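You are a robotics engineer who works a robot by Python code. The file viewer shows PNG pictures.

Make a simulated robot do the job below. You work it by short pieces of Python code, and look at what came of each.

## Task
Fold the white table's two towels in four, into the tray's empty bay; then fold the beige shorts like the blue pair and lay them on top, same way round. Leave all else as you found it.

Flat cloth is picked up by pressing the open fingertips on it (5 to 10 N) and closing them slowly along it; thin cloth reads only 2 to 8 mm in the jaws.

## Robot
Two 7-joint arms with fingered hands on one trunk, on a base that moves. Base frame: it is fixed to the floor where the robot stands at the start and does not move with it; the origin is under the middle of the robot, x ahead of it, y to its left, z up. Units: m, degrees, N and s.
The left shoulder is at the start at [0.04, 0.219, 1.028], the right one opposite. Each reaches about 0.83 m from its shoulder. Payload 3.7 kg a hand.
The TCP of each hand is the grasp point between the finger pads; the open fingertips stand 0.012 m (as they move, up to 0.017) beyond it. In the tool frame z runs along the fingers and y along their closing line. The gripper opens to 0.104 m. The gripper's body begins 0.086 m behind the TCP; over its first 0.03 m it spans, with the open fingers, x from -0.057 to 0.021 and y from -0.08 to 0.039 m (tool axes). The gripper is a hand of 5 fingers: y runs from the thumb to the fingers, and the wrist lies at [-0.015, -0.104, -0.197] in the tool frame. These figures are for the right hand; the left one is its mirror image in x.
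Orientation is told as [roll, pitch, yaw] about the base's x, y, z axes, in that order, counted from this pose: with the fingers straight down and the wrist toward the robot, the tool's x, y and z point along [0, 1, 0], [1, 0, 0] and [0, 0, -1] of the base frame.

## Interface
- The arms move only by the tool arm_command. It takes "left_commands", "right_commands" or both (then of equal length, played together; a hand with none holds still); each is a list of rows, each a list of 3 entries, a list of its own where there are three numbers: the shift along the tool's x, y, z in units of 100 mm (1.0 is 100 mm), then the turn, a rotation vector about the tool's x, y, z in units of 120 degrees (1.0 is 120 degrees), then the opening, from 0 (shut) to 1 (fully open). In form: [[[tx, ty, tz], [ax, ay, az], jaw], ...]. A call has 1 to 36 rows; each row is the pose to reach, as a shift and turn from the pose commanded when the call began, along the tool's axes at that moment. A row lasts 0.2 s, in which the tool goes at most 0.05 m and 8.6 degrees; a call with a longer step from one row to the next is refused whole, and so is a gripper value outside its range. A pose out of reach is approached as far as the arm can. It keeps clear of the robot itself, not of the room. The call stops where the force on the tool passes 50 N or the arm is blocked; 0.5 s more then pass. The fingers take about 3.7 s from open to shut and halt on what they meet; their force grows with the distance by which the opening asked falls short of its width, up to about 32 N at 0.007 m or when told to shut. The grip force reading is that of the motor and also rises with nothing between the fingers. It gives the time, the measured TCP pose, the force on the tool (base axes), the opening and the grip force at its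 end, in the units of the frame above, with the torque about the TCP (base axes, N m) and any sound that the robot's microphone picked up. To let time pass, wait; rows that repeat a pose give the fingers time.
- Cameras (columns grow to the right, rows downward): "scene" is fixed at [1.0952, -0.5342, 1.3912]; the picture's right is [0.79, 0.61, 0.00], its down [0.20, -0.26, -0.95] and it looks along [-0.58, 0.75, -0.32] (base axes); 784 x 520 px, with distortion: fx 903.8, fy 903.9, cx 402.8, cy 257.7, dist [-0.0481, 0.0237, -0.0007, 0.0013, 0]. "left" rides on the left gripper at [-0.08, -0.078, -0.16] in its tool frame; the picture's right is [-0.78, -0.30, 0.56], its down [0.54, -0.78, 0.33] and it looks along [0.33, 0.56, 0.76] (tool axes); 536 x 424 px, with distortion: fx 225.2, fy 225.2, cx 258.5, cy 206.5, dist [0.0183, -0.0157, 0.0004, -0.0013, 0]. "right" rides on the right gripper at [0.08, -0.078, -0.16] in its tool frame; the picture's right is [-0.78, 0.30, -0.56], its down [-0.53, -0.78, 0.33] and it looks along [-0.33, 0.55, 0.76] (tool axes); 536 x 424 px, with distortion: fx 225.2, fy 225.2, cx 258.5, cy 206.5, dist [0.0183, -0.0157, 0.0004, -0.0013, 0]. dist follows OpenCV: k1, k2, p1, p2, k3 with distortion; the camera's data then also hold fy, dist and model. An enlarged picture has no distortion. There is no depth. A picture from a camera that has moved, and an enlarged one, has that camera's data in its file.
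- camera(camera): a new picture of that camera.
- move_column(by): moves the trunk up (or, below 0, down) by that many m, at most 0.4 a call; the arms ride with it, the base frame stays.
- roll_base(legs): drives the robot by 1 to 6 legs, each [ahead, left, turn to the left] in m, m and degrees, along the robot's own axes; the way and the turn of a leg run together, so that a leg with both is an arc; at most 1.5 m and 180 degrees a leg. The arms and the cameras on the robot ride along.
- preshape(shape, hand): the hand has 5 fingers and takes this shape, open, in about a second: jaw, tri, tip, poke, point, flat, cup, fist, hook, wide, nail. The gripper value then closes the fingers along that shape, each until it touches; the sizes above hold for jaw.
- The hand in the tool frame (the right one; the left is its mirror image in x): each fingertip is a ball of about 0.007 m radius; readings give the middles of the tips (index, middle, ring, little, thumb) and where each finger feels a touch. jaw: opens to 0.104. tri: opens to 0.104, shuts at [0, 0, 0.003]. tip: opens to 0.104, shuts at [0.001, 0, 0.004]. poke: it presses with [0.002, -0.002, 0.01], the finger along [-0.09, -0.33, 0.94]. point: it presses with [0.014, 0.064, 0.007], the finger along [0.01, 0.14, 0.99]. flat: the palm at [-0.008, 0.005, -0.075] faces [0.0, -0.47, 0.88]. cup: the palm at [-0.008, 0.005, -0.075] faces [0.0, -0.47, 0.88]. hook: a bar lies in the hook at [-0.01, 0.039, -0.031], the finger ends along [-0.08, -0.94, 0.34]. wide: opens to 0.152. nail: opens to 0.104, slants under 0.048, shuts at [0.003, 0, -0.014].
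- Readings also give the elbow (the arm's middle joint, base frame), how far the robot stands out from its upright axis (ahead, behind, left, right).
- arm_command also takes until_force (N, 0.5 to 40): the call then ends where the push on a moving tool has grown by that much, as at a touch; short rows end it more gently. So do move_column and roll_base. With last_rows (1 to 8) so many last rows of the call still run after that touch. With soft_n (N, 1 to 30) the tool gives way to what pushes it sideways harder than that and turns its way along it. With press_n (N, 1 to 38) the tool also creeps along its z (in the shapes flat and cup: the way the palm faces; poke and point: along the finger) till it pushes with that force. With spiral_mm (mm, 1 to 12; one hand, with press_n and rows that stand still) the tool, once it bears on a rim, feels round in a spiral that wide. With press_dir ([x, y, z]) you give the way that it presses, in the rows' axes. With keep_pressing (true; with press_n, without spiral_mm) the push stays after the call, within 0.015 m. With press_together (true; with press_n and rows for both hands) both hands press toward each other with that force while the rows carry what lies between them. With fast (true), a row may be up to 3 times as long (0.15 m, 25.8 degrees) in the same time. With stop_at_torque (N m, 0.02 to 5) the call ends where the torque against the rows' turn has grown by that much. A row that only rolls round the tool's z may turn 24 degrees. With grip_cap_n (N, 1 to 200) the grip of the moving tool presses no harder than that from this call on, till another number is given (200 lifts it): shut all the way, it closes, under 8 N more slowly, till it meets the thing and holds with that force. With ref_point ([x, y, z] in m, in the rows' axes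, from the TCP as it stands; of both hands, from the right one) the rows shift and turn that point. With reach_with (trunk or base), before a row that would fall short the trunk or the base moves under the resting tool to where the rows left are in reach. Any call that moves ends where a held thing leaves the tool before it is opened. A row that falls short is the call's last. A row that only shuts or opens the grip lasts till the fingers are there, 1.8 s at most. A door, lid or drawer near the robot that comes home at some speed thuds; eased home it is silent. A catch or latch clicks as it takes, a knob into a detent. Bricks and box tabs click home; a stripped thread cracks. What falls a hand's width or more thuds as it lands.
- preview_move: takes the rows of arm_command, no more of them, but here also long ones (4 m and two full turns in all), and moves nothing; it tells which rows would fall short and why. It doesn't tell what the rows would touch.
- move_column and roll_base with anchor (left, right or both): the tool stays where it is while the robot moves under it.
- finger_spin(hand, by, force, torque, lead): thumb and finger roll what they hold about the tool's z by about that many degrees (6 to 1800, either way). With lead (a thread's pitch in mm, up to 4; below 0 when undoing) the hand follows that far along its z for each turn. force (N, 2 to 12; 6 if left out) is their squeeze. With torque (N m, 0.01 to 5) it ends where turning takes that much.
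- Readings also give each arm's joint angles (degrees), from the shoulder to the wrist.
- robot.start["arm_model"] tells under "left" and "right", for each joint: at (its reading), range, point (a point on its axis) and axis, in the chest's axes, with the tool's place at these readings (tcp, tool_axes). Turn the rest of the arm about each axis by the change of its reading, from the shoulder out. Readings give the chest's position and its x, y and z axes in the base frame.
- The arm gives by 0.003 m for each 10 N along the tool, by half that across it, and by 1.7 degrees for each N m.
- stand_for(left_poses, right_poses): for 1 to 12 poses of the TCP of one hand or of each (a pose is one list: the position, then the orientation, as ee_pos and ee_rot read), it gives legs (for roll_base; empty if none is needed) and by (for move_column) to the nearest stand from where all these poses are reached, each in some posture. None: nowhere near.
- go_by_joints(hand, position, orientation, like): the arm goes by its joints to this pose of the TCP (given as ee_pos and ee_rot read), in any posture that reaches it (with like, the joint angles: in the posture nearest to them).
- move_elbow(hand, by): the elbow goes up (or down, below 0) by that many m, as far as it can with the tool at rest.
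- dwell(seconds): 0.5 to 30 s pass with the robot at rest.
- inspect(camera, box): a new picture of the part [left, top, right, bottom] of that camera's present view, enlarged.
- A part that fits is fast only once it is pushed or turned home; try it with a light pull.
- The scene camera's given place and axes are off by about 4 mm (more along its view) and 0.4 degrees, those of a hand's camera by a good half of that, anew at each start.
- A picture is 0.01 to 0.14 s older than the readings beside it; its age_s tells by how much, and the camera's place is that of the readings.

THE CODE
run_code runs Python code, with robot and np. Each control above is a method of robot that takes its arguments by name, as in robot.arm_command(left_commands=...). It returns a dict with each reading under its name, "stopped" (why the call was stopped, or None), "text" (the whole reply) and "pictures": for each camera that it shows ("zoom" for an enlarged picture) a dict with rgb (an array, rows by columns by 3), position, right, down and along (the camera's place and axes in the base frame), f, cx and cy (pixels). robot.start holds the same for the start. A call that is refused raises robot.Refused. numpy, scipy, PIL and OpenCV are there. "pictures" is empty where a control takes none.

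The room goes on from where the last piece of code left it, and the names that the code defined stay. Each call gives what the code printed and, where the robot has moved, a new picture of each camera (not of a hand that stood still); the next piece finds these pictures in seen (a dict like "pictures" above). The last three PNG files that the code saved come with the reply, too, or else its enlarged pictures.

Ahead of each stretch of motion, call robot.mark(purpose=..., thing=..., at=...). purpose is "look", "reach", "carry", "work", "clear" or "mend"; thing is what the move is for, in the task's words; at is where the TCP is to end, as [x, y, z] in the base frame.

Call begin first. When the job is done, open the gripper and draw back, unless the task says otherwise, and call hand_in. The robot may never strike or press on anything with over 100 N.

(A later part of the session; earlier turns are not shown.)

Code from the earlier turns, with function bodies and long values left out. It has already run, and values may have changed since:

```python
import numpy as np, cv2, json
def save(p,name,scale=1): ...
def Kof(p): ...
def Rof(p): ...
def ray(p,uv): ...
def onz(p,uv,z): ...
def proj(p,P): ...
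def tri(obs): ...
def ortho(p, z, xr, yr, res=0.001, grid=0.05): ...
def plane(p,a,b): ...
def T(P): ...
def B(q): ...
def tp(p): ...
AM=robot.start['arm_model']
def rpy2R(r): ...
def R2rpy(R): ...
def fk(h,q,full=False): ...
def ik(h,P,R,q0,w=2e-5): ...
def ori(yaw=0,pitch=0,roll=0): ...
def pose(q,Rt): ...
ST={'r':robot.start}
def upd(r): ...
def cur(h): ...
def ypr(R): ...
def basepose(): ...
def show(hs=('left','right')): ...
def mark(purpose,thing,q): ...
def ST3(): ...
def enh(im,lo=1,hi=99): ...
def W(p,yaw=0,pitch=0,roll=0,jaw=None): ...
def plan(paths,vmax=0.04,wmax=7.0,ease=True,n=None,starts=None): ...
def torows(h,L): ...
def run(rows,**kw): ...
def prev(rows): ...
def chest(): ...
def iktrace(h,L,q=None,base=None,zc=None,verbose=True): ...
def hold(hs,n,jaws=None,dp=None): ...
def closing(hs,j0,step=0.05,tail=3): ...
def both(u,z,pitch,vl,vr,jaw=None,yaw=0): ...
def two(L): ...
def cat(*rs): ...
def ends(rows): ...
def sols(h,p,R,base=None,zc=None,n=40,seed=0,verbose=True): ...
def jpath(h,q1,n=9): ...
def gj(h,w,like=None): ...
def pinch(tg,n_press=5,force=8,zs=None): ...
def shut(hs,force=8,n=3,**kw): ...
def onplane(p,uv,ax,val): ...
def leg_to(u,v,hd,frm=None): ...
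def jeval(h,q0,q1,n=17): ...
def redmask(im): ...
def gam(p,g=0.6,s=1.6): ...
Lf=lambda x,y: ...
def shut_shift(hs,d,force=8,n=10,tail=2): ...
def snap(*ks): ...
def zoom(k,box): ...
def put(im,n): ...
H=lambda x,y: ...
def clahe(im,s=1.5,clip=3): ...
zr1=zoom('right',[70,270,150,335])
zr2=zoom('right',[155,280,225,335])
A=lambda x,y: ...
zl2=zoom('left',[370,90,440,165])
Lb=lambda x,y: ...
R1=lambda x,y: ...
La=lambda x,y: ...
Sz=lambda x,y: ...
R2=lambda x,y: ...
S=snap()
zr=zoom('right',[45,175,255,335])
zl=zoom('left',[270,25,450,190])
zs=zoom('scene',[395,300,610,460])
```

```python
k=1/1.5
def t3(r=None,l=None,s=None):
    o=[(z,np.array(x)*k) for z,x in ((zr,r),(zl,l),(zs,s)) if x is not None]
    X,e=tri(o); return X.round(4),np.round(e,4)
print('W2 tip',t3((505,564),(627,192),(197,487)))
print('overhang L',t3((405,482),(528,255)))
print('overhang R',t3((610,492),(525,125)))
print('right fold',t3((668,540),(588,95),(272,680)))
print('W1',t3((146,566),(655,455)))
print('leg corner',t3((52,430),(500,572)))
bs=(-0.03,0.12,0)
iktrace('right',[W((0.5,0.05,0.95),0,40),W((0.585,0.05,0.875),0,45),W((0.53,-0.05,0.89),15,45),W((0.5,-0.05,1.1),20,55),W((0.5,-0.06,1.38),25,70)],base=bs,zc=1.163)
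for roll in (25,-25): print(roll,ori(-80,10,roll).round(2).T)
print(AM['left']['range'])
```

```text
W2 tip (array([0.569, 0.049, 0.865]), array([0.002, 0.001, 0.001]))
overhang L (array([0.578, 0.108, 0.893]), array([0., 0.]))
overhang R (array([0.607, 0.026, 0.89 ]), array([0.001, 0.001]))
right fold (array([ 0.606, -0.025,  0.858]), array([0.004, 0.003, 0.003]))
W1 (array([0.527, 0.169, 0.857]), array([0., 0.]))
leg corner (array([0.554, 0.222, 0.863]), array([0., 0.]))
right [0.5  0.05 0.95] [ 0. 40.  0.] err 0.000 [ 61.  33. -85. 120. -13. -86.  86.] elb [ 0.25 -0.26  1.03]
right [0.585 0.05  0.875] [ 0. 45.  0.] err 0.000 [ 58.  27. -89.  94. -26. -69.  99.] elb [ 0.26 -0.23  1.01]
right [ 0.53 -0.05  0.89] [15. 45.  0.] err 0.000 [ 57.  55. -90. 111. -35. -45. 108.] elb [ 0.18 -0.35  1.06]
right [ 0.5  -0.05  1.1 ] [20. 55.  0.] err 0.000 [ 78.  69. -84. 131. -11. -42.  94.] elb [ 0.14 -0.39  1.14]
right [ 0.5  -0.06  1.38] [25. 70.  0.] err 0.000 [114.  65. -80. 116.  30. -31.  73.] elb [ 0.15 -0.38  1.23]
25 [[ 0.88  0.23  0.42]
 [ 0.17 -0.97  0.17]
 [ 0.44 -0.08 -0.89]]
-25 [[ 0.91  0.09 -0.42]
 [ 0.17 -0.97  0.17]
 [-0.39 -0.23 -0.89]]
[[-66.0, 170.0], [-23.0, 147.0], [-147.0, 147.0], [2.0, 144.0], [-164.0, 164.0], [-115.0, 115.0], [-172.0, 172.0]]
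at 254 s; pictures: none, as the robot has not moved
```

```python
def thumbTCP(pt,R,op):  # TCP for thumb-tip centre at pt
    return np.array(pt)-R@np.array([0,-(op/2+0.008),0.003])
Rr=ori(6,36); pre=thumbTCP((0.540,0.047,0.874),Rr,0.026)
mark('reach','beige shorts, right waistband corner',pre)
r=upd(robot.roll_base(legs=[leg_to(-0.03,0.13,0)],anchor='both')); print(r['stopped']); show()
pl,Rl=cur('left')
rows=plan({'right':[W((0.525,0.05,1.0),4,25,0,0.45),W(pre,6,36,0,0.25)],
           'left':[W((0.535,0.335,0.975),-50,15,0,0.7),W((0.505,0.29,0.96),-60,18,0,0.7)]})
prev(rows)
for h in rows: iktrace(h,rows[h][::3]+rows[h][-1:])
```

```text
None
t 259.8 base [-0.031  0.129  0.2  ] chest z 1.1648 out [0.7, 0.34, 0.54, 0.35]
left p [0.571 0.384 0.979] ypr [-40.3  12.3  -0. ] open 0.0745 gf 0.2 F [ 0.1 -0.2  0.1] elbow [0.199 0.604 1.176] q [94.1, 56.4, -98.6, 84.1, 109.0, -37.6, -21.6]
right p [0.603 0.092 1.131] ypr [0.5 4.9 0.1] open 0.0825 gf 0.0 F [ 0.2 -0.8 -0.1] elbow [ 0.32  -0.141  1.198] q [94.4, 12.9, -65.8, 70.9, 51.4, -89.4, 50.0]
8 rows; every row is in reach
left fingertips at the last pose, as now bent (base frame): [[0.38, 0.434, 0.97], [0.39, 0.448, 0.97], [0.399, 0.461, 0.974], [0.407, 0.475, 0.987], [0.316, 0.489, 0.944]]
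right fingertips at the last pose, as now bent (base frame): [[0.524, 0.289, 0.914], [0.532, 0.274, 0.914], [0.539, 0.258, 0.917], [0.539, 0.241, 0.93], [0.457, 0.245, 0.857]]
right [0.588 0.085 1.118] [1. 7. 0.] err 0.000 [ 92.  17. -66.  80.  49. -90.  54.] elb [ 0.32 -0.16  1.18]
right [0.527 0.051 1.019] [ 3. 22.  0.] err 0.000 [ 74.  34. -72. 115.  25. -84.  71.] elb [ 0.28 -0.25  1.1 ]
right [0.546 0.049 0.906] [ 6. 34.  0.] err 0.000 [ 59.  36. -81. 109.  -8. -67.  84.] elb [ 0.24 -0.26  1.03]
right [0.555 0.049 0.889] [ 6. 36. -0.] err 0.000 [ 57.  35. -82. 106. -12. -64.  86.] elb [ 0.24 -0.25  1.02]
left [0.567 0.38  0.979] [-41.  13.  -0.] err 0.000 [ 94.  57. -98.  85. 110. -37. -23.] elb [0.2  0.6  1.17]
left [0.54  0.342 0.976] [-49.  15.  -0.] err 0.000 [ 92.  58. -97.  91. 112. -36. -27.] elb [0.2  0.61 1.17]
left [0.51  0.297 0.963] [-59.  18.  -0.] err 0.000 [ 86.  57. -93.  95. 117. -35. -37.] elb [0.2  0.61 1.15]
left [0.505 0.29  0.96 ] [-60.  18.  -0.] err 0.000 [ 86.  57. -93.  96. 118. -34. -39.] elb [0.2  0.6  1.15]
at 260 s; pictures: scene, right, left
```

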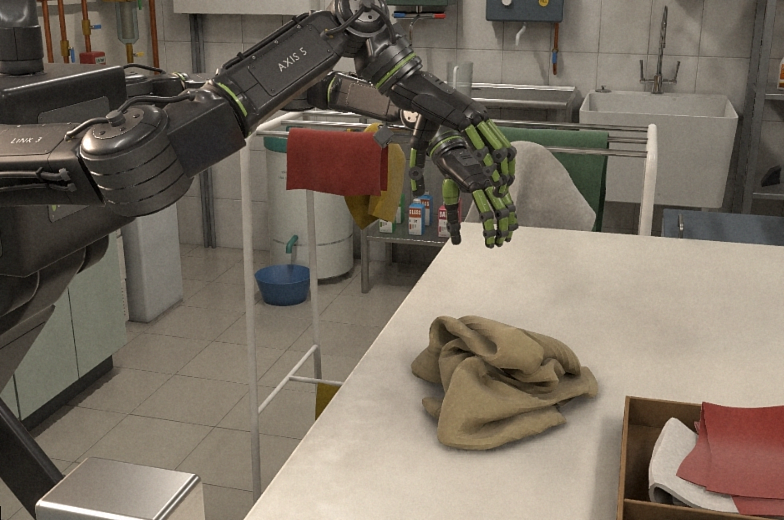

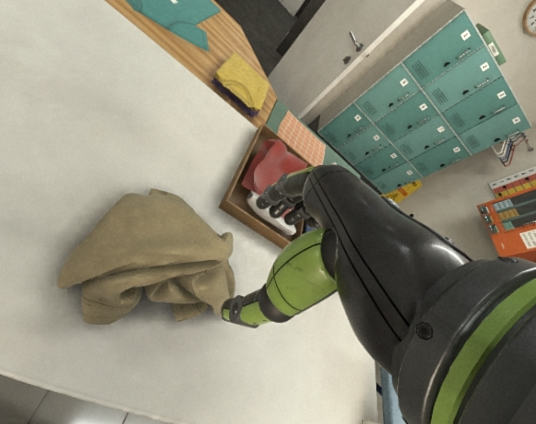

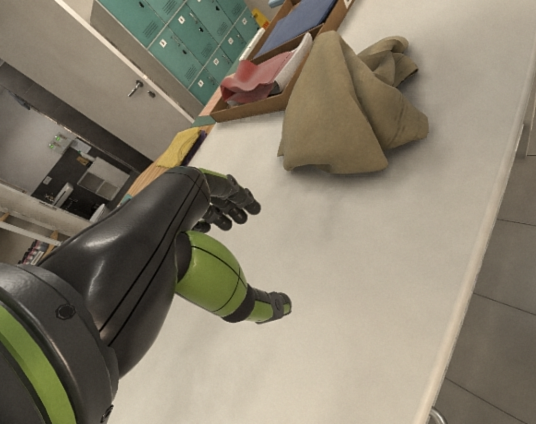

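```python
rows=plan({'right':[W((0.525,0.05,1.0),4,25,0,0.25),W(pre,6,36,0,0.25)],
           'left':[W((0.535,0.335,0.975),-50,15,0,0.7),W((0.505,0.29,0.96),-60,18,0,0.7)]},n=14)
rows['right']=[(p,R,0.25) for p,R,j in rows['right']]
r=run(rows); print(r['stopped']); show(); print(r['right_fingertips'])
zr=zoom('right',[170,170,350,310]); zl=zoom('left',[300,0,536,190]); zs=zoom('scene',[330,300,510,450])
put(clahe(zr['rgb'],1.5,2),'a'); put(clahe(zl['rgb'],1.5,2),'b'); put(clahe(zs['rgb'],1.5,2),'c')
```

```text
None
t 263.7 base [-0.031  0.129  0.2  ] chest z 1.1642 out [0.62, 0.34, 0.54, 0.45]
left p [0.505 0.288 0.961] ypr [-60.   17.9  -0.1] open 0.0745 gf 0.0 F [-0.4 -0.5  0.5] elbow [0.199 0.604 1.152] q [86.5, 56.4, -93.7, 95.9, 117.9, -34.3, -38.1]
right p [0.555 0.048 0.888] ypr [ 6.2 36.  -0.1] open 0.0247 gf 0.0 F [ 0.5 -1.5 -0.8] elbow [ 0.239 -0.257  1.023] q [57.8, 35.5, -83.5, 105.6, -12.2, -63.6, 87.2]
[[0.0059, 0.0199, 0.0036], [-0.011, 0.0197, 0.0042], [-0.0283, 0.0211, 0.0008], [-0.0424, 0.0237, -0.0122], [0.0003, -0.0213, 0.0034]]
at 264 s; pictures: scene, right, left, a.png, b.png, c.png
```

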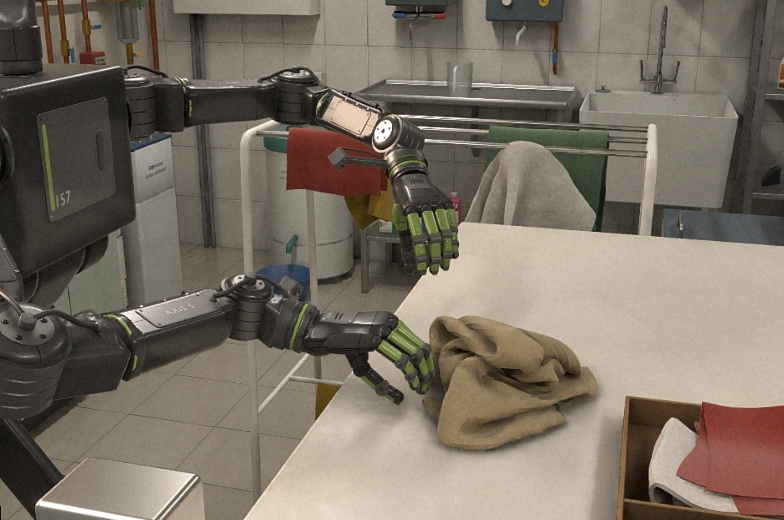

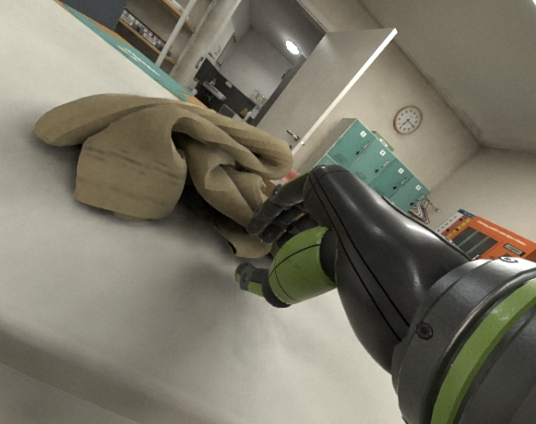

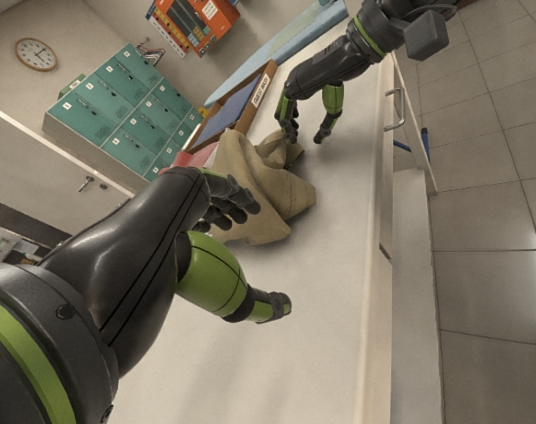

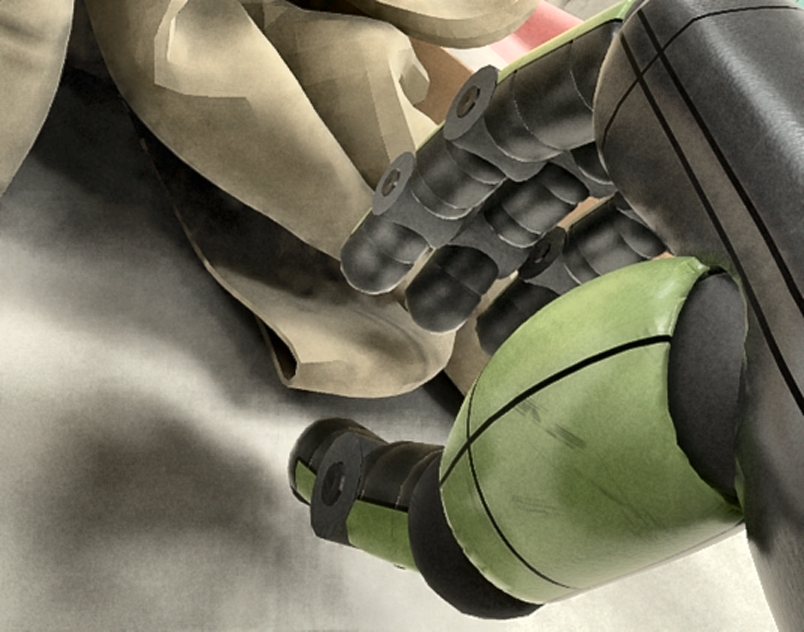

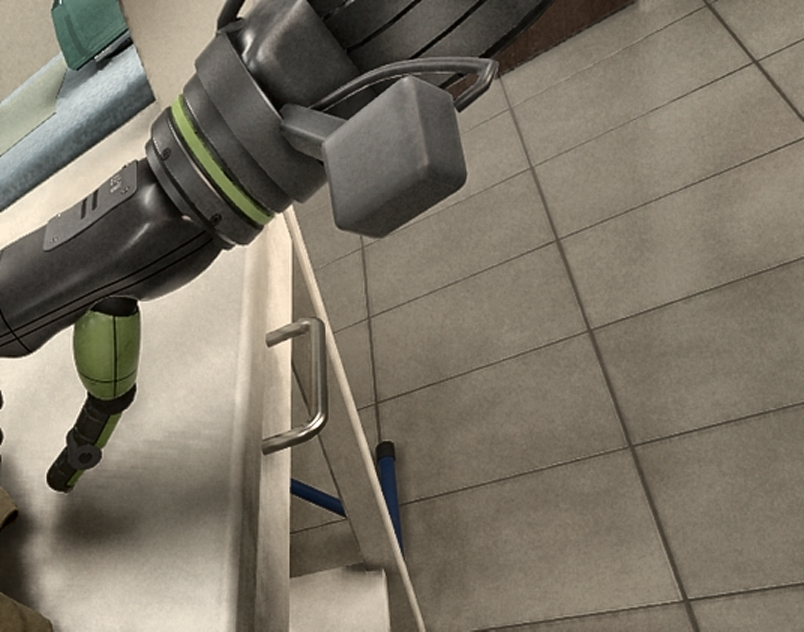

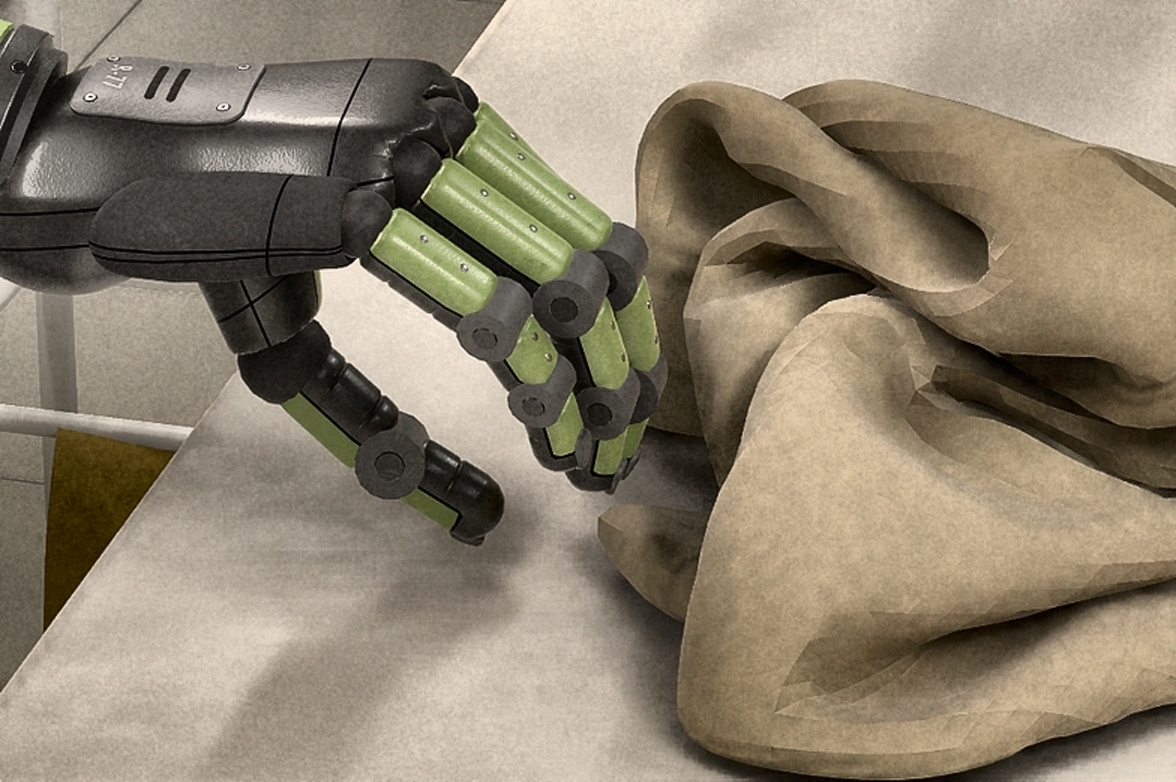

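```python
zl=zoom('left',[270,100,360,175]); put(clahe(zl['rgb'],1.5,2),'b')
p,R=cur('right'); th=p+R@np.array(ST['r']['right_fingertips'][4]); print('thumb',th)
for z in (zr,zs,zl): print(np.round(np.array(proj(z,th))*1.5))
print('tip',t3((288,386),None,(600,520)),'thumb',t3((325,453),None,(475,505)))
for q in [(0.569,0.049,0.866),(0.595,0.022,0.873),(0.59,0.075,0.862)]:
    print([np.round(np.array(proj(z,np.array(q)))*1.5) for z in (zr,zs,zl)])
```

```text
thumb [0.54  0.046 0.873]
[[331. 459.]]
[[484. 479.]]
[[438. 356.]]
tip (array([0.567, 0.052, 0.863]), array([0.001, 0.001])) thumb (array([0.54 , 0.045, 0.869]), array([0.003, 0.003]))
[array([[309., 383.]]), array([[607., 515.]]), array([[326., 434.]])]
[array([[426., 361.]]), array([[690., 554.]]), array([[233., 365.]])]
[array([[212., 280.]]), array([[716., 491.]]), array([[228., 562.]])]
at 264 s; pictures: b.png
```

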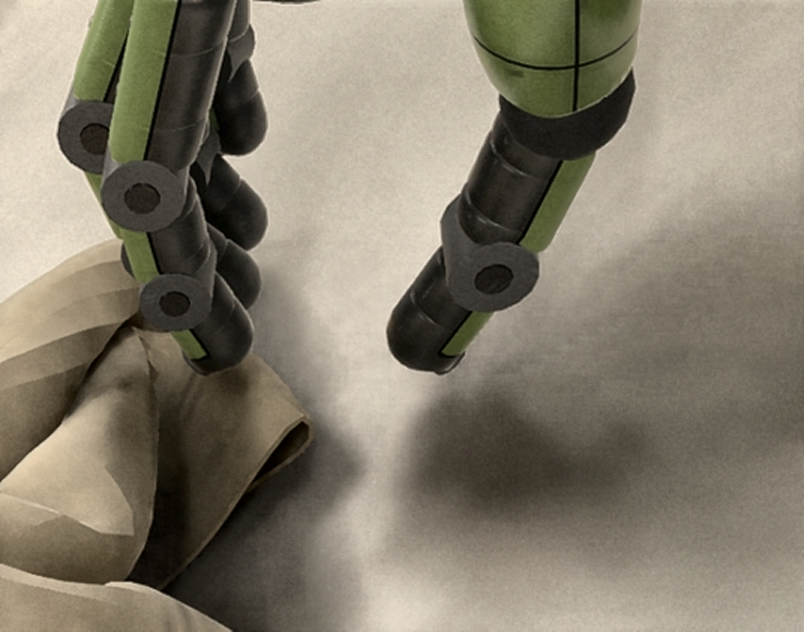

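```python
def fingTCP(pt,R,op): return np.array(pt)-R@np.array([0,(op/2+0.0075),0.0038])
op=0.031
w1=fingTCP((0.582,0.053,0.888),ori(4,20),op); w2=fingTCP((0.601,0.053,0.883),ori(3,10),op); w3=fingTCP((0.603,0.053,0.872),ori(3,7),op)
print(w1,w2,w3)
mark('reach','beige shorts, right waistband corner',w3)
rows=plan({'right':[W(w1,4,20,0,0.31),W(w2,3,10,0,0.31),W(w3,3,7,0,0.31)]},vmax=0.012,wmax=5)
rows['right']=[(p,R,0.31) for p,R,j in rows['right']]
r=run(rows); print(r['stopped']); show(('right',))
r=run({'right':[(w3,ori(3,7),0.31)]*4},press_n=6); show(('right',)); print(r['right_fingertips'],r.get('right_touch'))
zr=zoom('right',[170,170,350,310]); zl=zoom('left',[260,90,370,180]); zs=zoom('scene',[330,300,510,450])
put(clahe(zr['rgb'],1.5,2),'a'); put(clahe(zl['rgb'],1.5,2),'b'); put(clahe(zs['rgb'],1.5,2),'c'); print(r['text'][-900:])
```

```text
[0.559 0.051 0.884] [0.578 0.052 0.883] [0.58  0.052 0.873]
None
t 265.7 base [-0.031  0.129  0.2  ] chest z 1.1644 out [0.67, 0.34, 0.54, 0.42]
right p [0.58  0.052 0.874] ypr [3.  7.  0.2] open 0.031 gf 0.0 F [-0.1 -0.9  0.1] elbow [ 0.285 -0.213  1.068] q [70.0, 26.8, -80.6, 87.4, 33.2, -66.6, 65.1]
t 266.7 base [-0.031  0.129  0.2  ] chest z 1.1647 out [0.67, 0.34, 0.54, 0.42]
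right p [0.58  0.051 0.872] ypr [3.  7.  0.3] open 0.0327 gf 0.0 F [-0.8 -1.4  6.6] elbow [ 0.285 -0.213  1.067] q [69.8, 26.7, -80.5, 86.9, 33.2, -66.2, 64.9]
[[0.0054, 0.0234, 0.0041], [-0.0113, 0.023, 0.0034], [-0.0275, 0.0243, 0.0009], [-0.0431, 0.026, -0.0115], [0.0001, -0.023, 0.0037]] [None, None, None, None, [0.0028, -0.0267, 0.012]]
.056, 0.6321, 1.1521]
right_ee_pos: [0.5124, 0.2767, 0.8724]
right_ee_rot: [0.3, -7.0, 26.3]
right_wrist_force: [-0.2, -1.6, 6.6]
right_mean force: [-0.34, -1.25, 5.94]
right_wrist_torque: [0.04, 0.23, 0.11]
right_opening: 0.0327
right_finger_force: 0.0
right_shape: jaw
right_fingertips: [[0.0054, 0.0234, 0.0041], [-0.0113, 0.023, 0.0034], [-0.0275, 0.0243, 0.0009], [-0.0431, 0.026, -0.0115], [0.0001, -0.023, 0.0037]]
right_touch: [-, -, -, -, [0.0028, -0.0267, 0.012]]
right_joint angles: [69.8, 26.7, -80.5, 86.9, 33.2, -66.2, 64.9]
right_elbow: [0.346, -0.0831, 1.0671]
right joints allow a turn about the tool's z of: [100.0, -110.0]
trunk travel left (down, up): [-0.402, 0.069]
robot x, y, heading: [-0.08, 0.1065, 23.5]
stands out: [0.67, 0.34, 0.54, 0.42]
chest position: [-0.0794, 0.1087, 1.1647]
chest axes: [[0.9173, 0.3981, -0.0017], [-0.3981, 0.9173, -0.0009], [0.0012, 0.0015, 1.0]]
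at 267 s; pictures: scene, right, a.png, b.png, c.png
```

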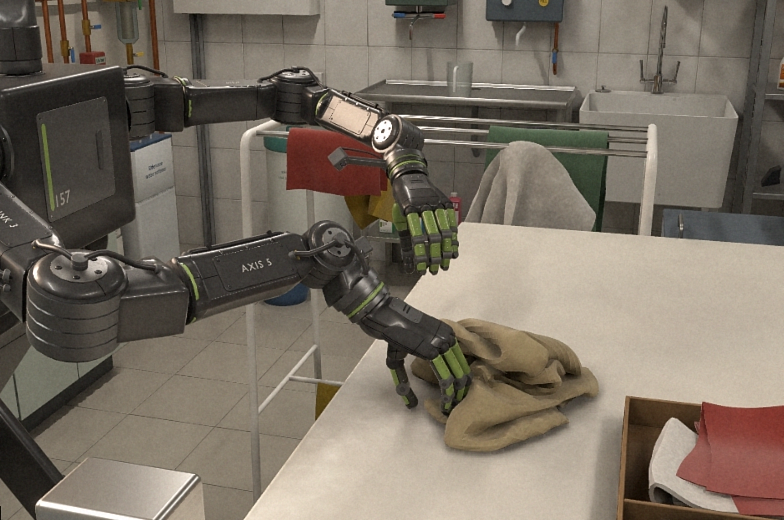

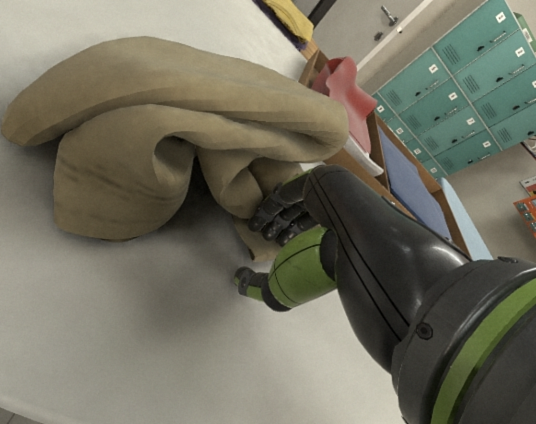

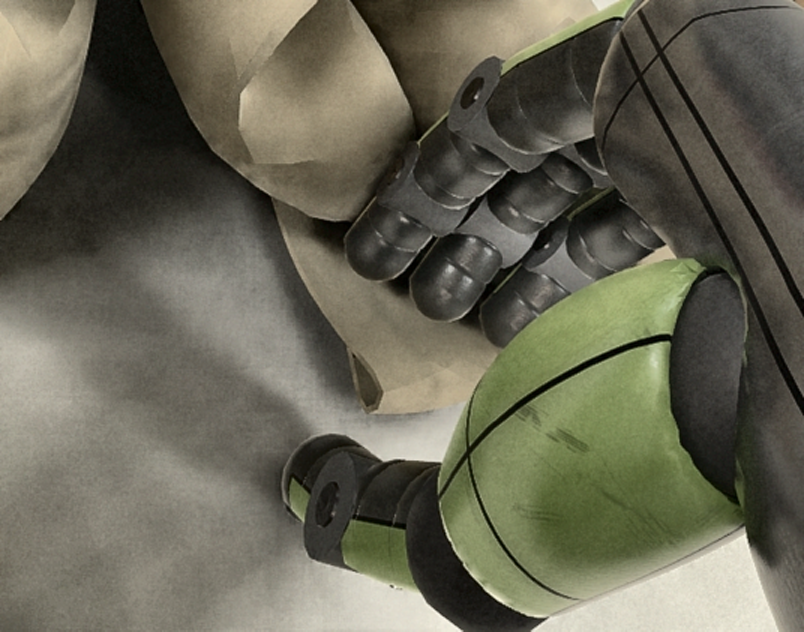

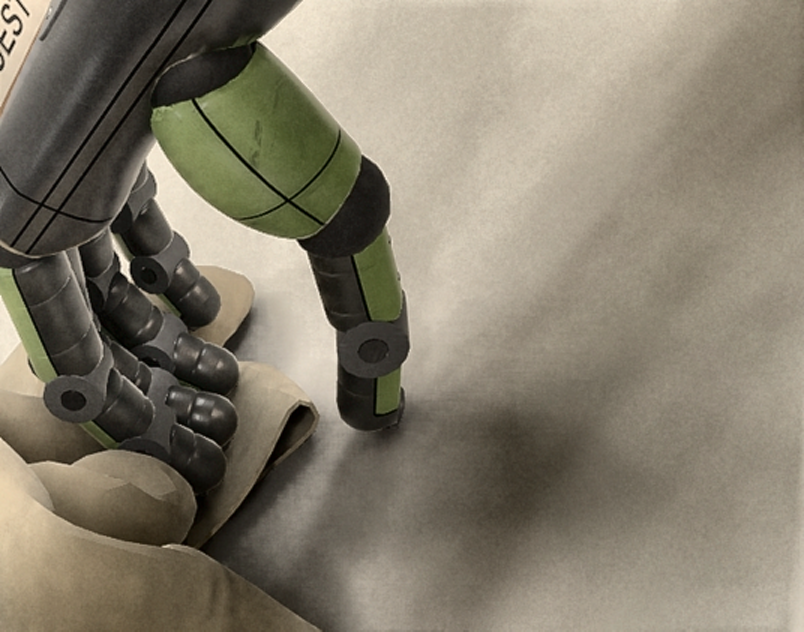

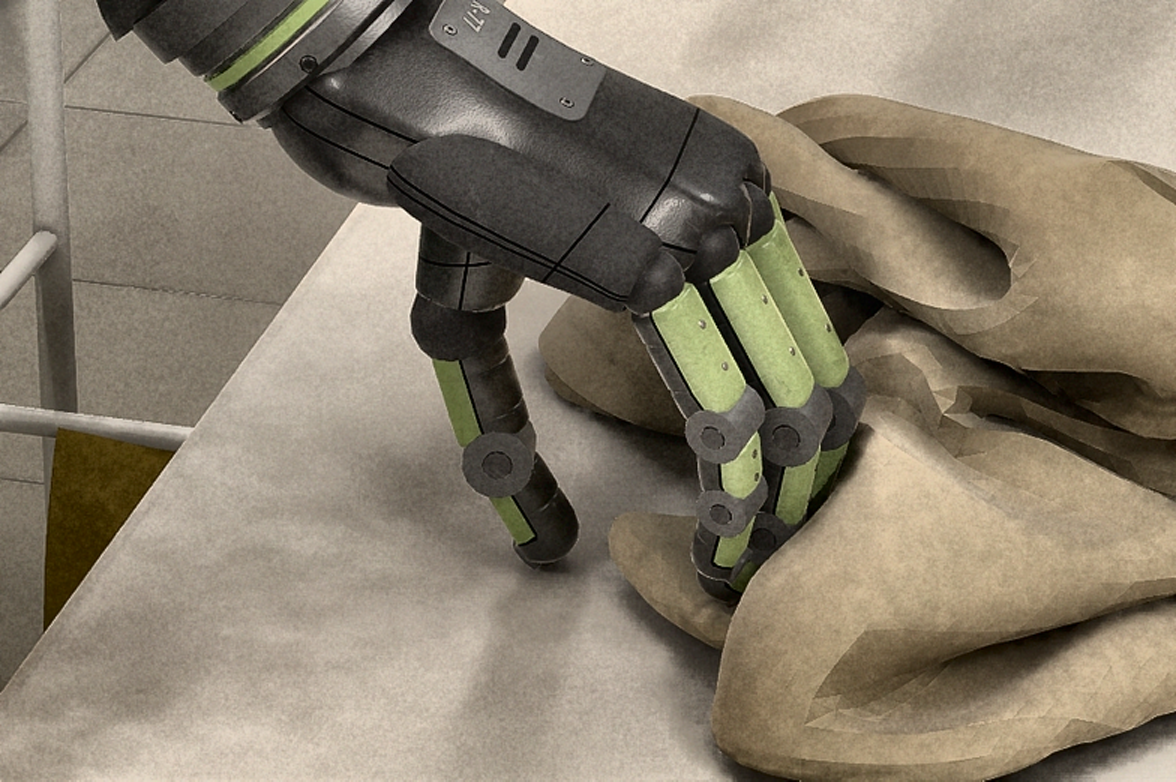

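```python
p,R=cur('right'); th=p+R@np.array([0,-0.023,0.0037])
L=[]
for pt in (4.5,2,0,0,0):
    Rn=ori(3,pt); L.append((th-Rn@np.array([0,-0.023,0.0037]),Rn,0.31))
r=run({'right':L},press_n=8); show(('right',)); print(r['right_touch'],r['right_wrist_torque'])
r=run(hold(('right',),2,jaws=[0,0])); show(('right',)); print(r['right_fingertips'],r['right_touch'])
zr=zoom('right',[170,170,350,310]); zl=zoom('left',[260,90,370,180]); zs=zoom('scene',[330,300,510,450])
put(clahe(zr['rgb'],1.5,2),'a'); put(clahe(zl['rgb'],1.5,2),'b'); put(clahe(zs['rgb'],1.5,2),'c')
```

```text
t 268.8 base [-0.031  0.129  0.2  ] chest z 1.1647 out [0.68, 0.34, 0.54, 0.4]
right p [0.582 0.052 0.871] ypr [ 2.9  0.8 -0.2] open 0.0319 gf 0.1 F [-0.6 -0.2  8. ] elbow [ 0.293 -0.199  1.074] q [71.5, 23.9, -79.5, 80.9, 41.1, -68.3, 58.9]
Traceback (most recent call last):
  File "code102", line 5, in <module>
    r=run({'right':L},press_n=8); show(('right',)); print(r['right_touch'],r['right_wrist_torque'])
                                                          ~^^^^^^^^^^^^^^^
KeyError: 'right_touch'
at 269 s; pictures: scene, right
```

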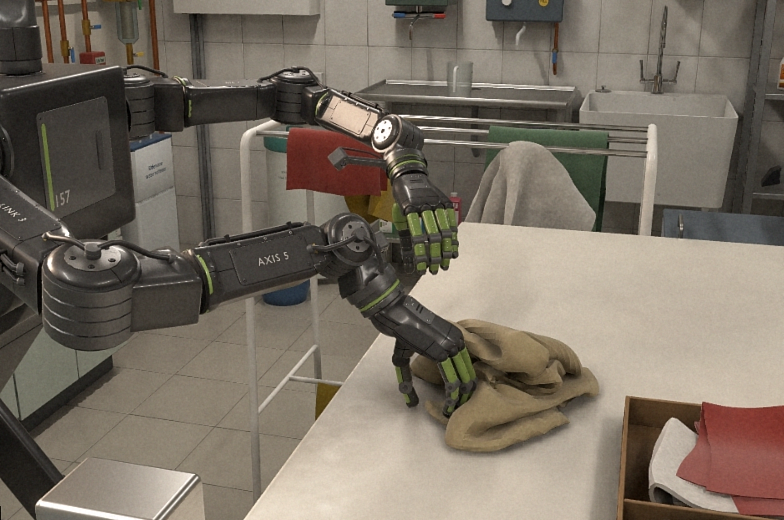

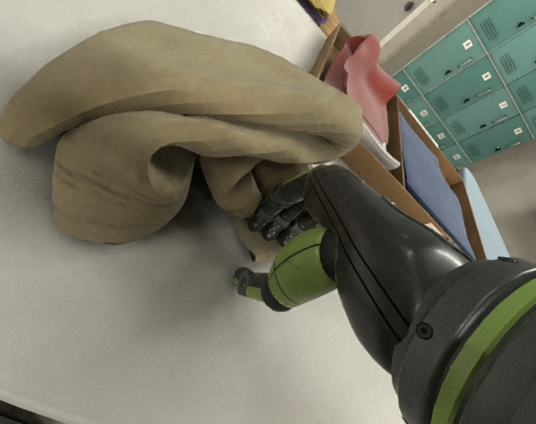

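```python
r=run(hold(('right',),2,jaws=[0,0])); show(('right',)); print(r['right_fingertips'],r.get('right_touch'))
zr=zoom('right',[170,170,350,310]); zl=zoom('left',[260,90,370,180]); zs=zoom('scene',[330,300,510,450])
put(clahe(zr['rgb'],1.5,2),'a'); put(clahe(zl['rgb'],1.5,2),'b'); put(clahe(zs['rgb'],1.5,2),'c')
```

```text
t 271.0 base [-0.031  0.129  0.1  ] chest z 1.1647 out [0.66, 0.34, 0.54, 0.4]
right p [0.583 0.051 0.871] ypr [ 2.8  0.5 -0.2] open 0.0 gf 31.9 F [ 1.2 -2.   7.5] elbow [ 0.293 -0.199  1.075] q [71.6, 23.9, -79.4, 80.7, 41.5, -68.4, 58.7]
[[0.008, 0.0028, 0.0042], [-0.0086, 0.0034, 0.0042], [-0.0275, -0.0002, 0.0011], [-0.0423, 0.0015, -0.0119], [0.0021, -0.0068, 0.0044]] None
at 271 s; pictures: scene, right, a.png, b.png, c.png
```

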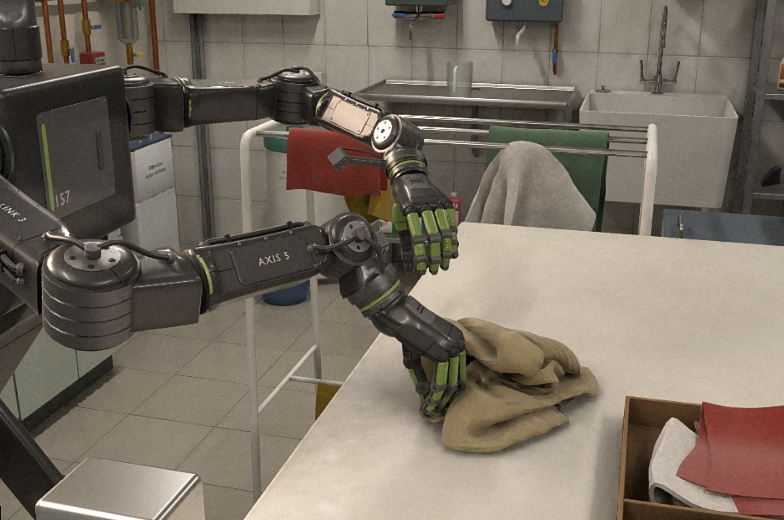

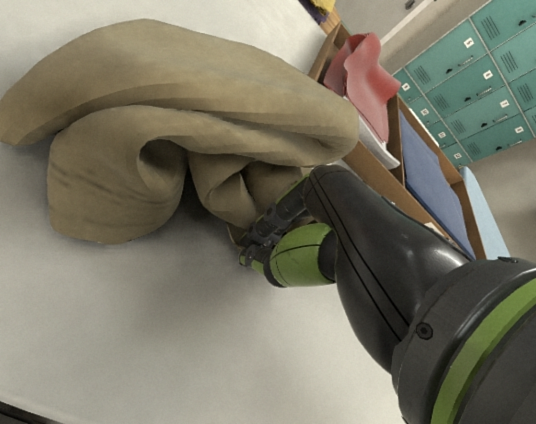

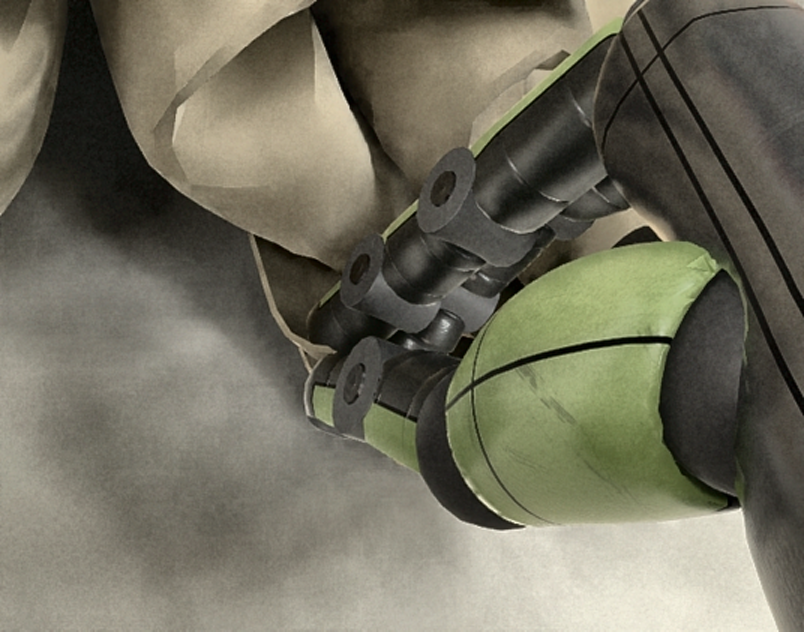

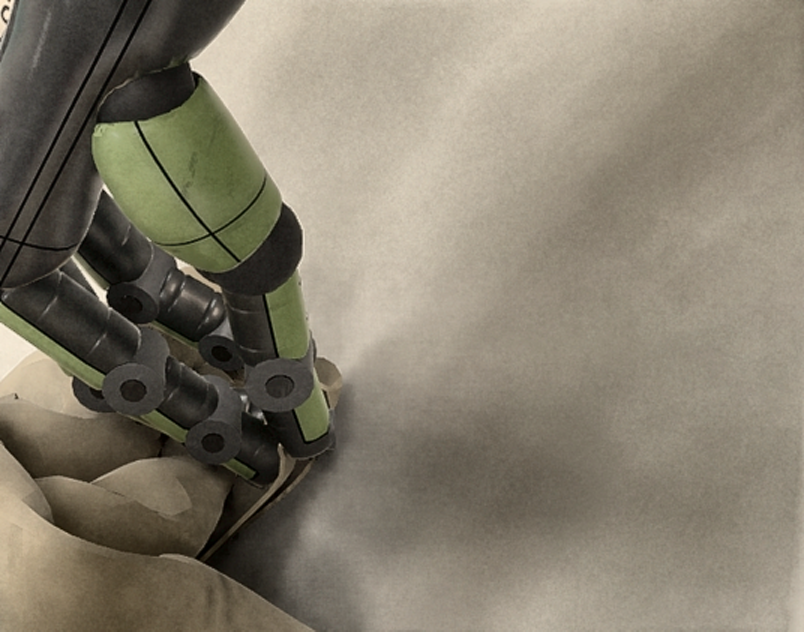

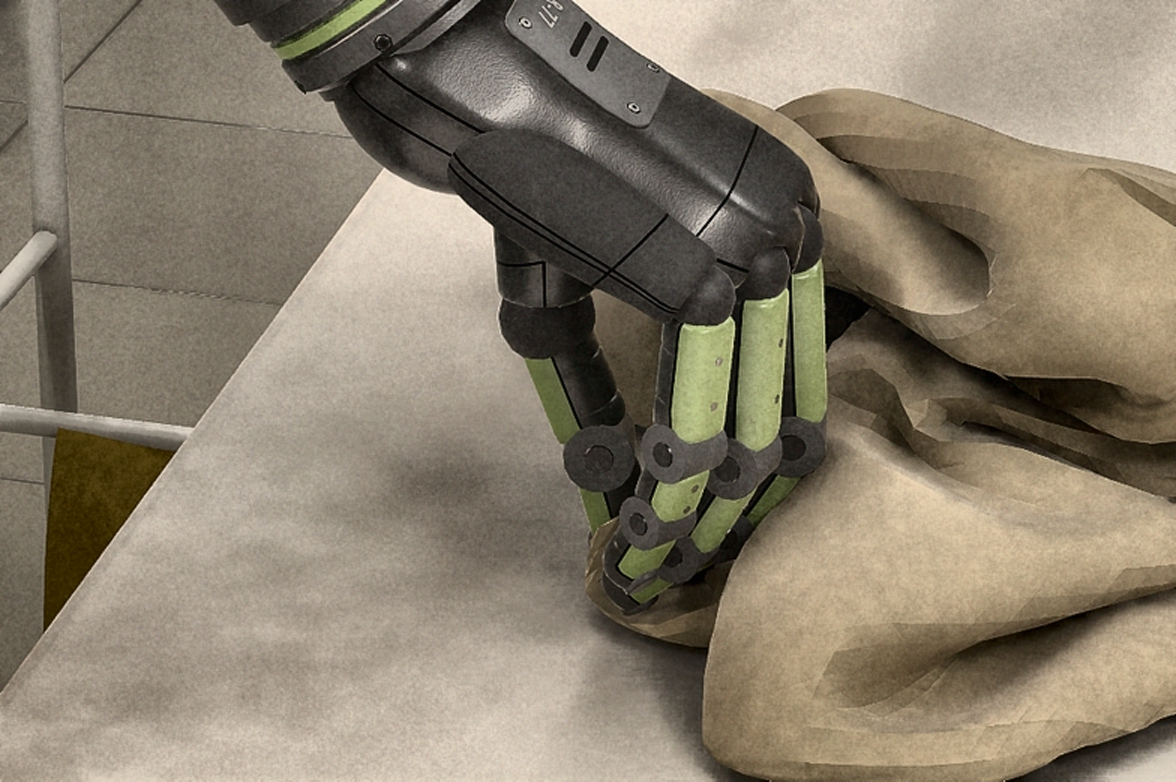

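```python
zr0=zoom('right',[0,60,260,270])
mark('work','beige shorts, draw the waistband corner out',(0.50,-0.05,0.90))
rows=plan({'right':[W((0.572,0.049,0.882),3,2,0,0),W((0.525,0.02,0.89),5,10,0,0),W((0.495,-0.05,0.90),10,20,0,0)]},vmax=0.02,wmax=5)
r=run(rows); print(r['stopped']); show()
zr=zoom('right',[0,60,330,320]); zl=zoom('left',[220,70,400,250]); zs=zoom('scene',[330,300,610,500])
put(clahe(zr['rgb'],1.5,2),'a'); put(clahe(zl['rgb'],1.5,2),'b'); put(clahe(zs['rgb'],1.5,2),'c')
```

```text
None
t 273.2 base [-0.031  0.129  0.2  ] chest z 1.1644 out [0.61, 0.34, 0.54, 0.54]
left p [0.505 0.287 0.961] ypr [-60.   17.9  -0.1] open 0.0745 gf 0.1 F [-0.1 -0.3 -0.2] elbow [0.199 0.603 1.152] q [86.4, 56.4, -93.6, 95.8, 117.9, -34.3, -38.2]
right p [ 0.493 -0.05   0.897] ypr [10.2 19.3  0.1] open 0.0 gf 31.8 F [ 0.9 -0.7 -0.4] elbow [ 0.179 -0.343  1.077] q [61.5, 56.6, -79.3, 119.2, 18.3, -56.4, 70.2]
at 274 s; pictures: scene, right, a.png, b.png, c.png
```

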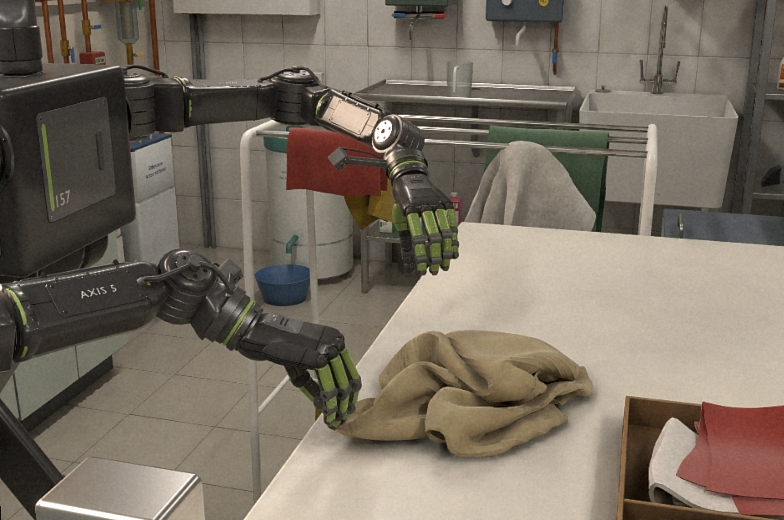

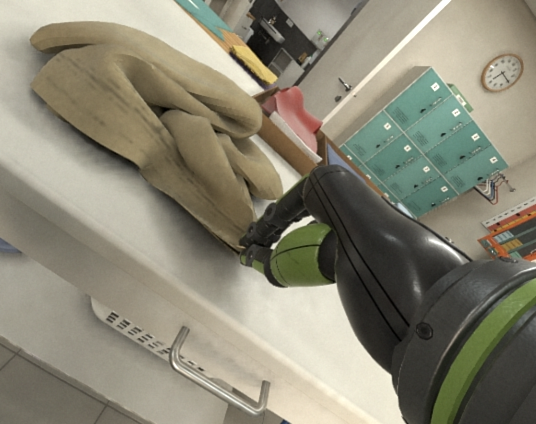

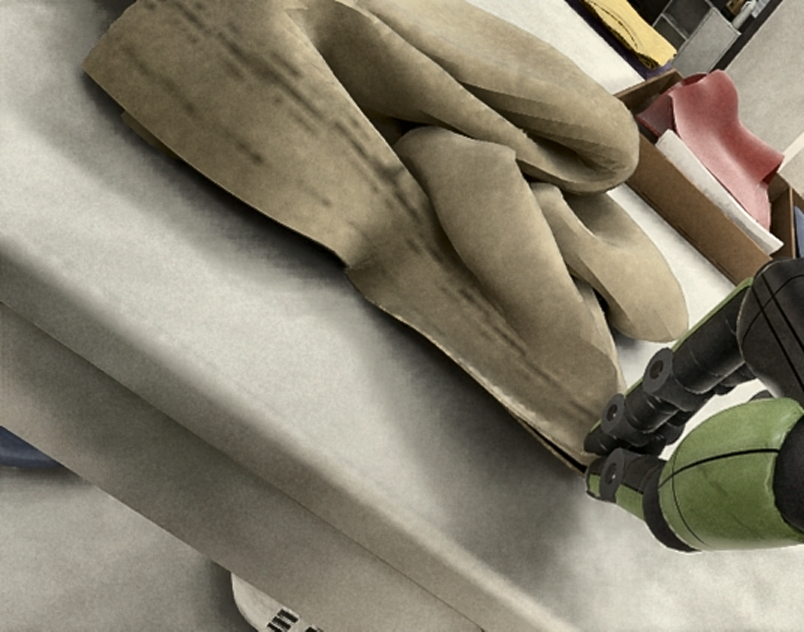

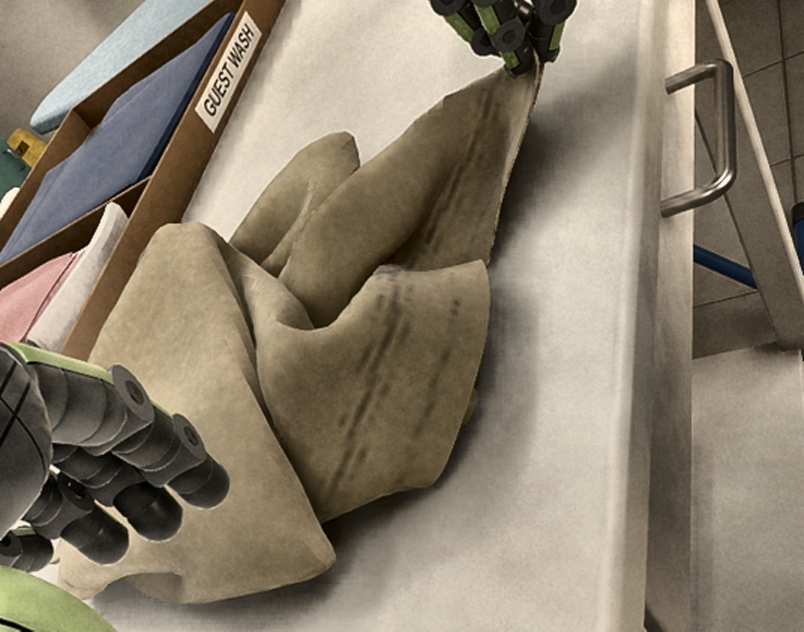

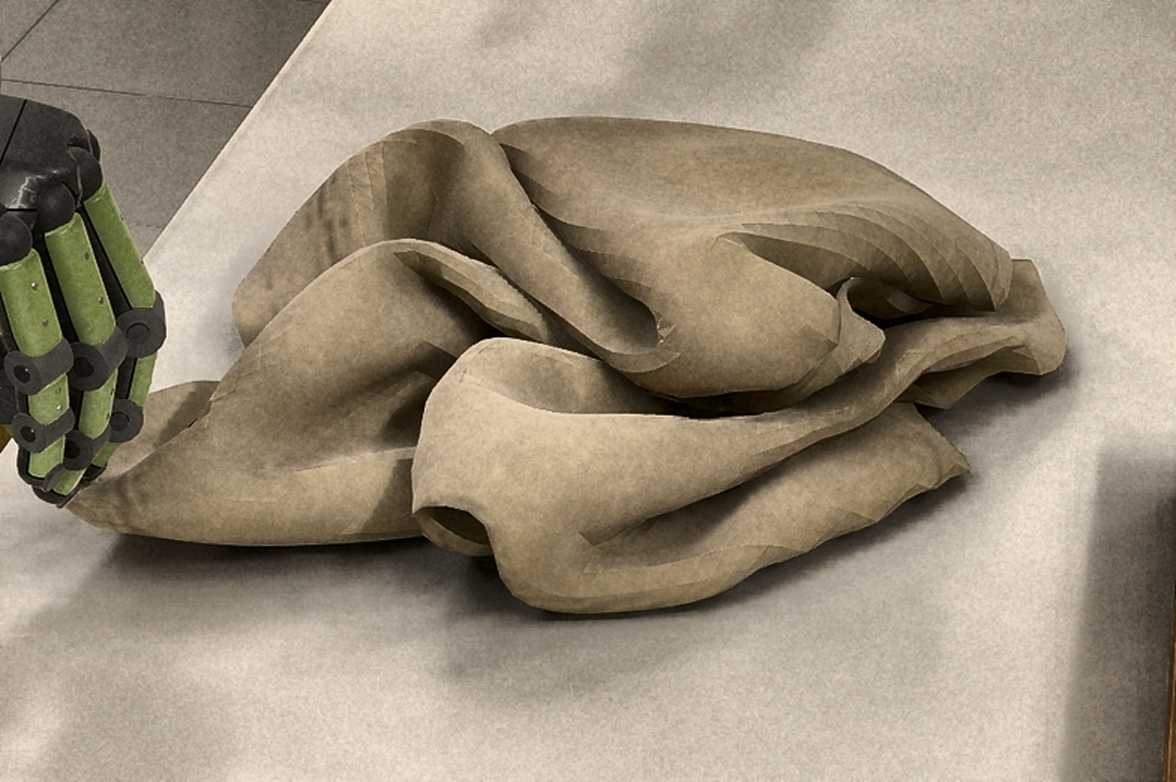

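```python
print('W1',t3((85,68),(433,487)))
print('kink',t3((345,266),(487,262)))
print('under tip',t3((124,114),(474,420)))
zr=zoom('right',[10,10,170,170]); zl=zoom('left',[280,130,360,245])
put(clahe(zr['rgb'],1.5,2),'a'); put(clahe(zl['rgb'],1.5,2),'b')
S=snap(); put(np.hstack([ortho(S['left'],0.875,(0.42,0.8),(-0.1,0.3),0.0007),ortho(S['right'],0.875,(0.42,0.8),(-0.1,0.3),0.0007)]),'c')
```

```text
W1 (array([0.522, 0.178, 0.859]), array([0.002, 0.002]))
kink (array([0.509, 0.067, 0.873]), array([0.001, 0.001]))
under tip (array([0.508, 0.151, 0.865]), array([0., 0.]))
at 276 s; pictures: a.png, b.png, c.png
```

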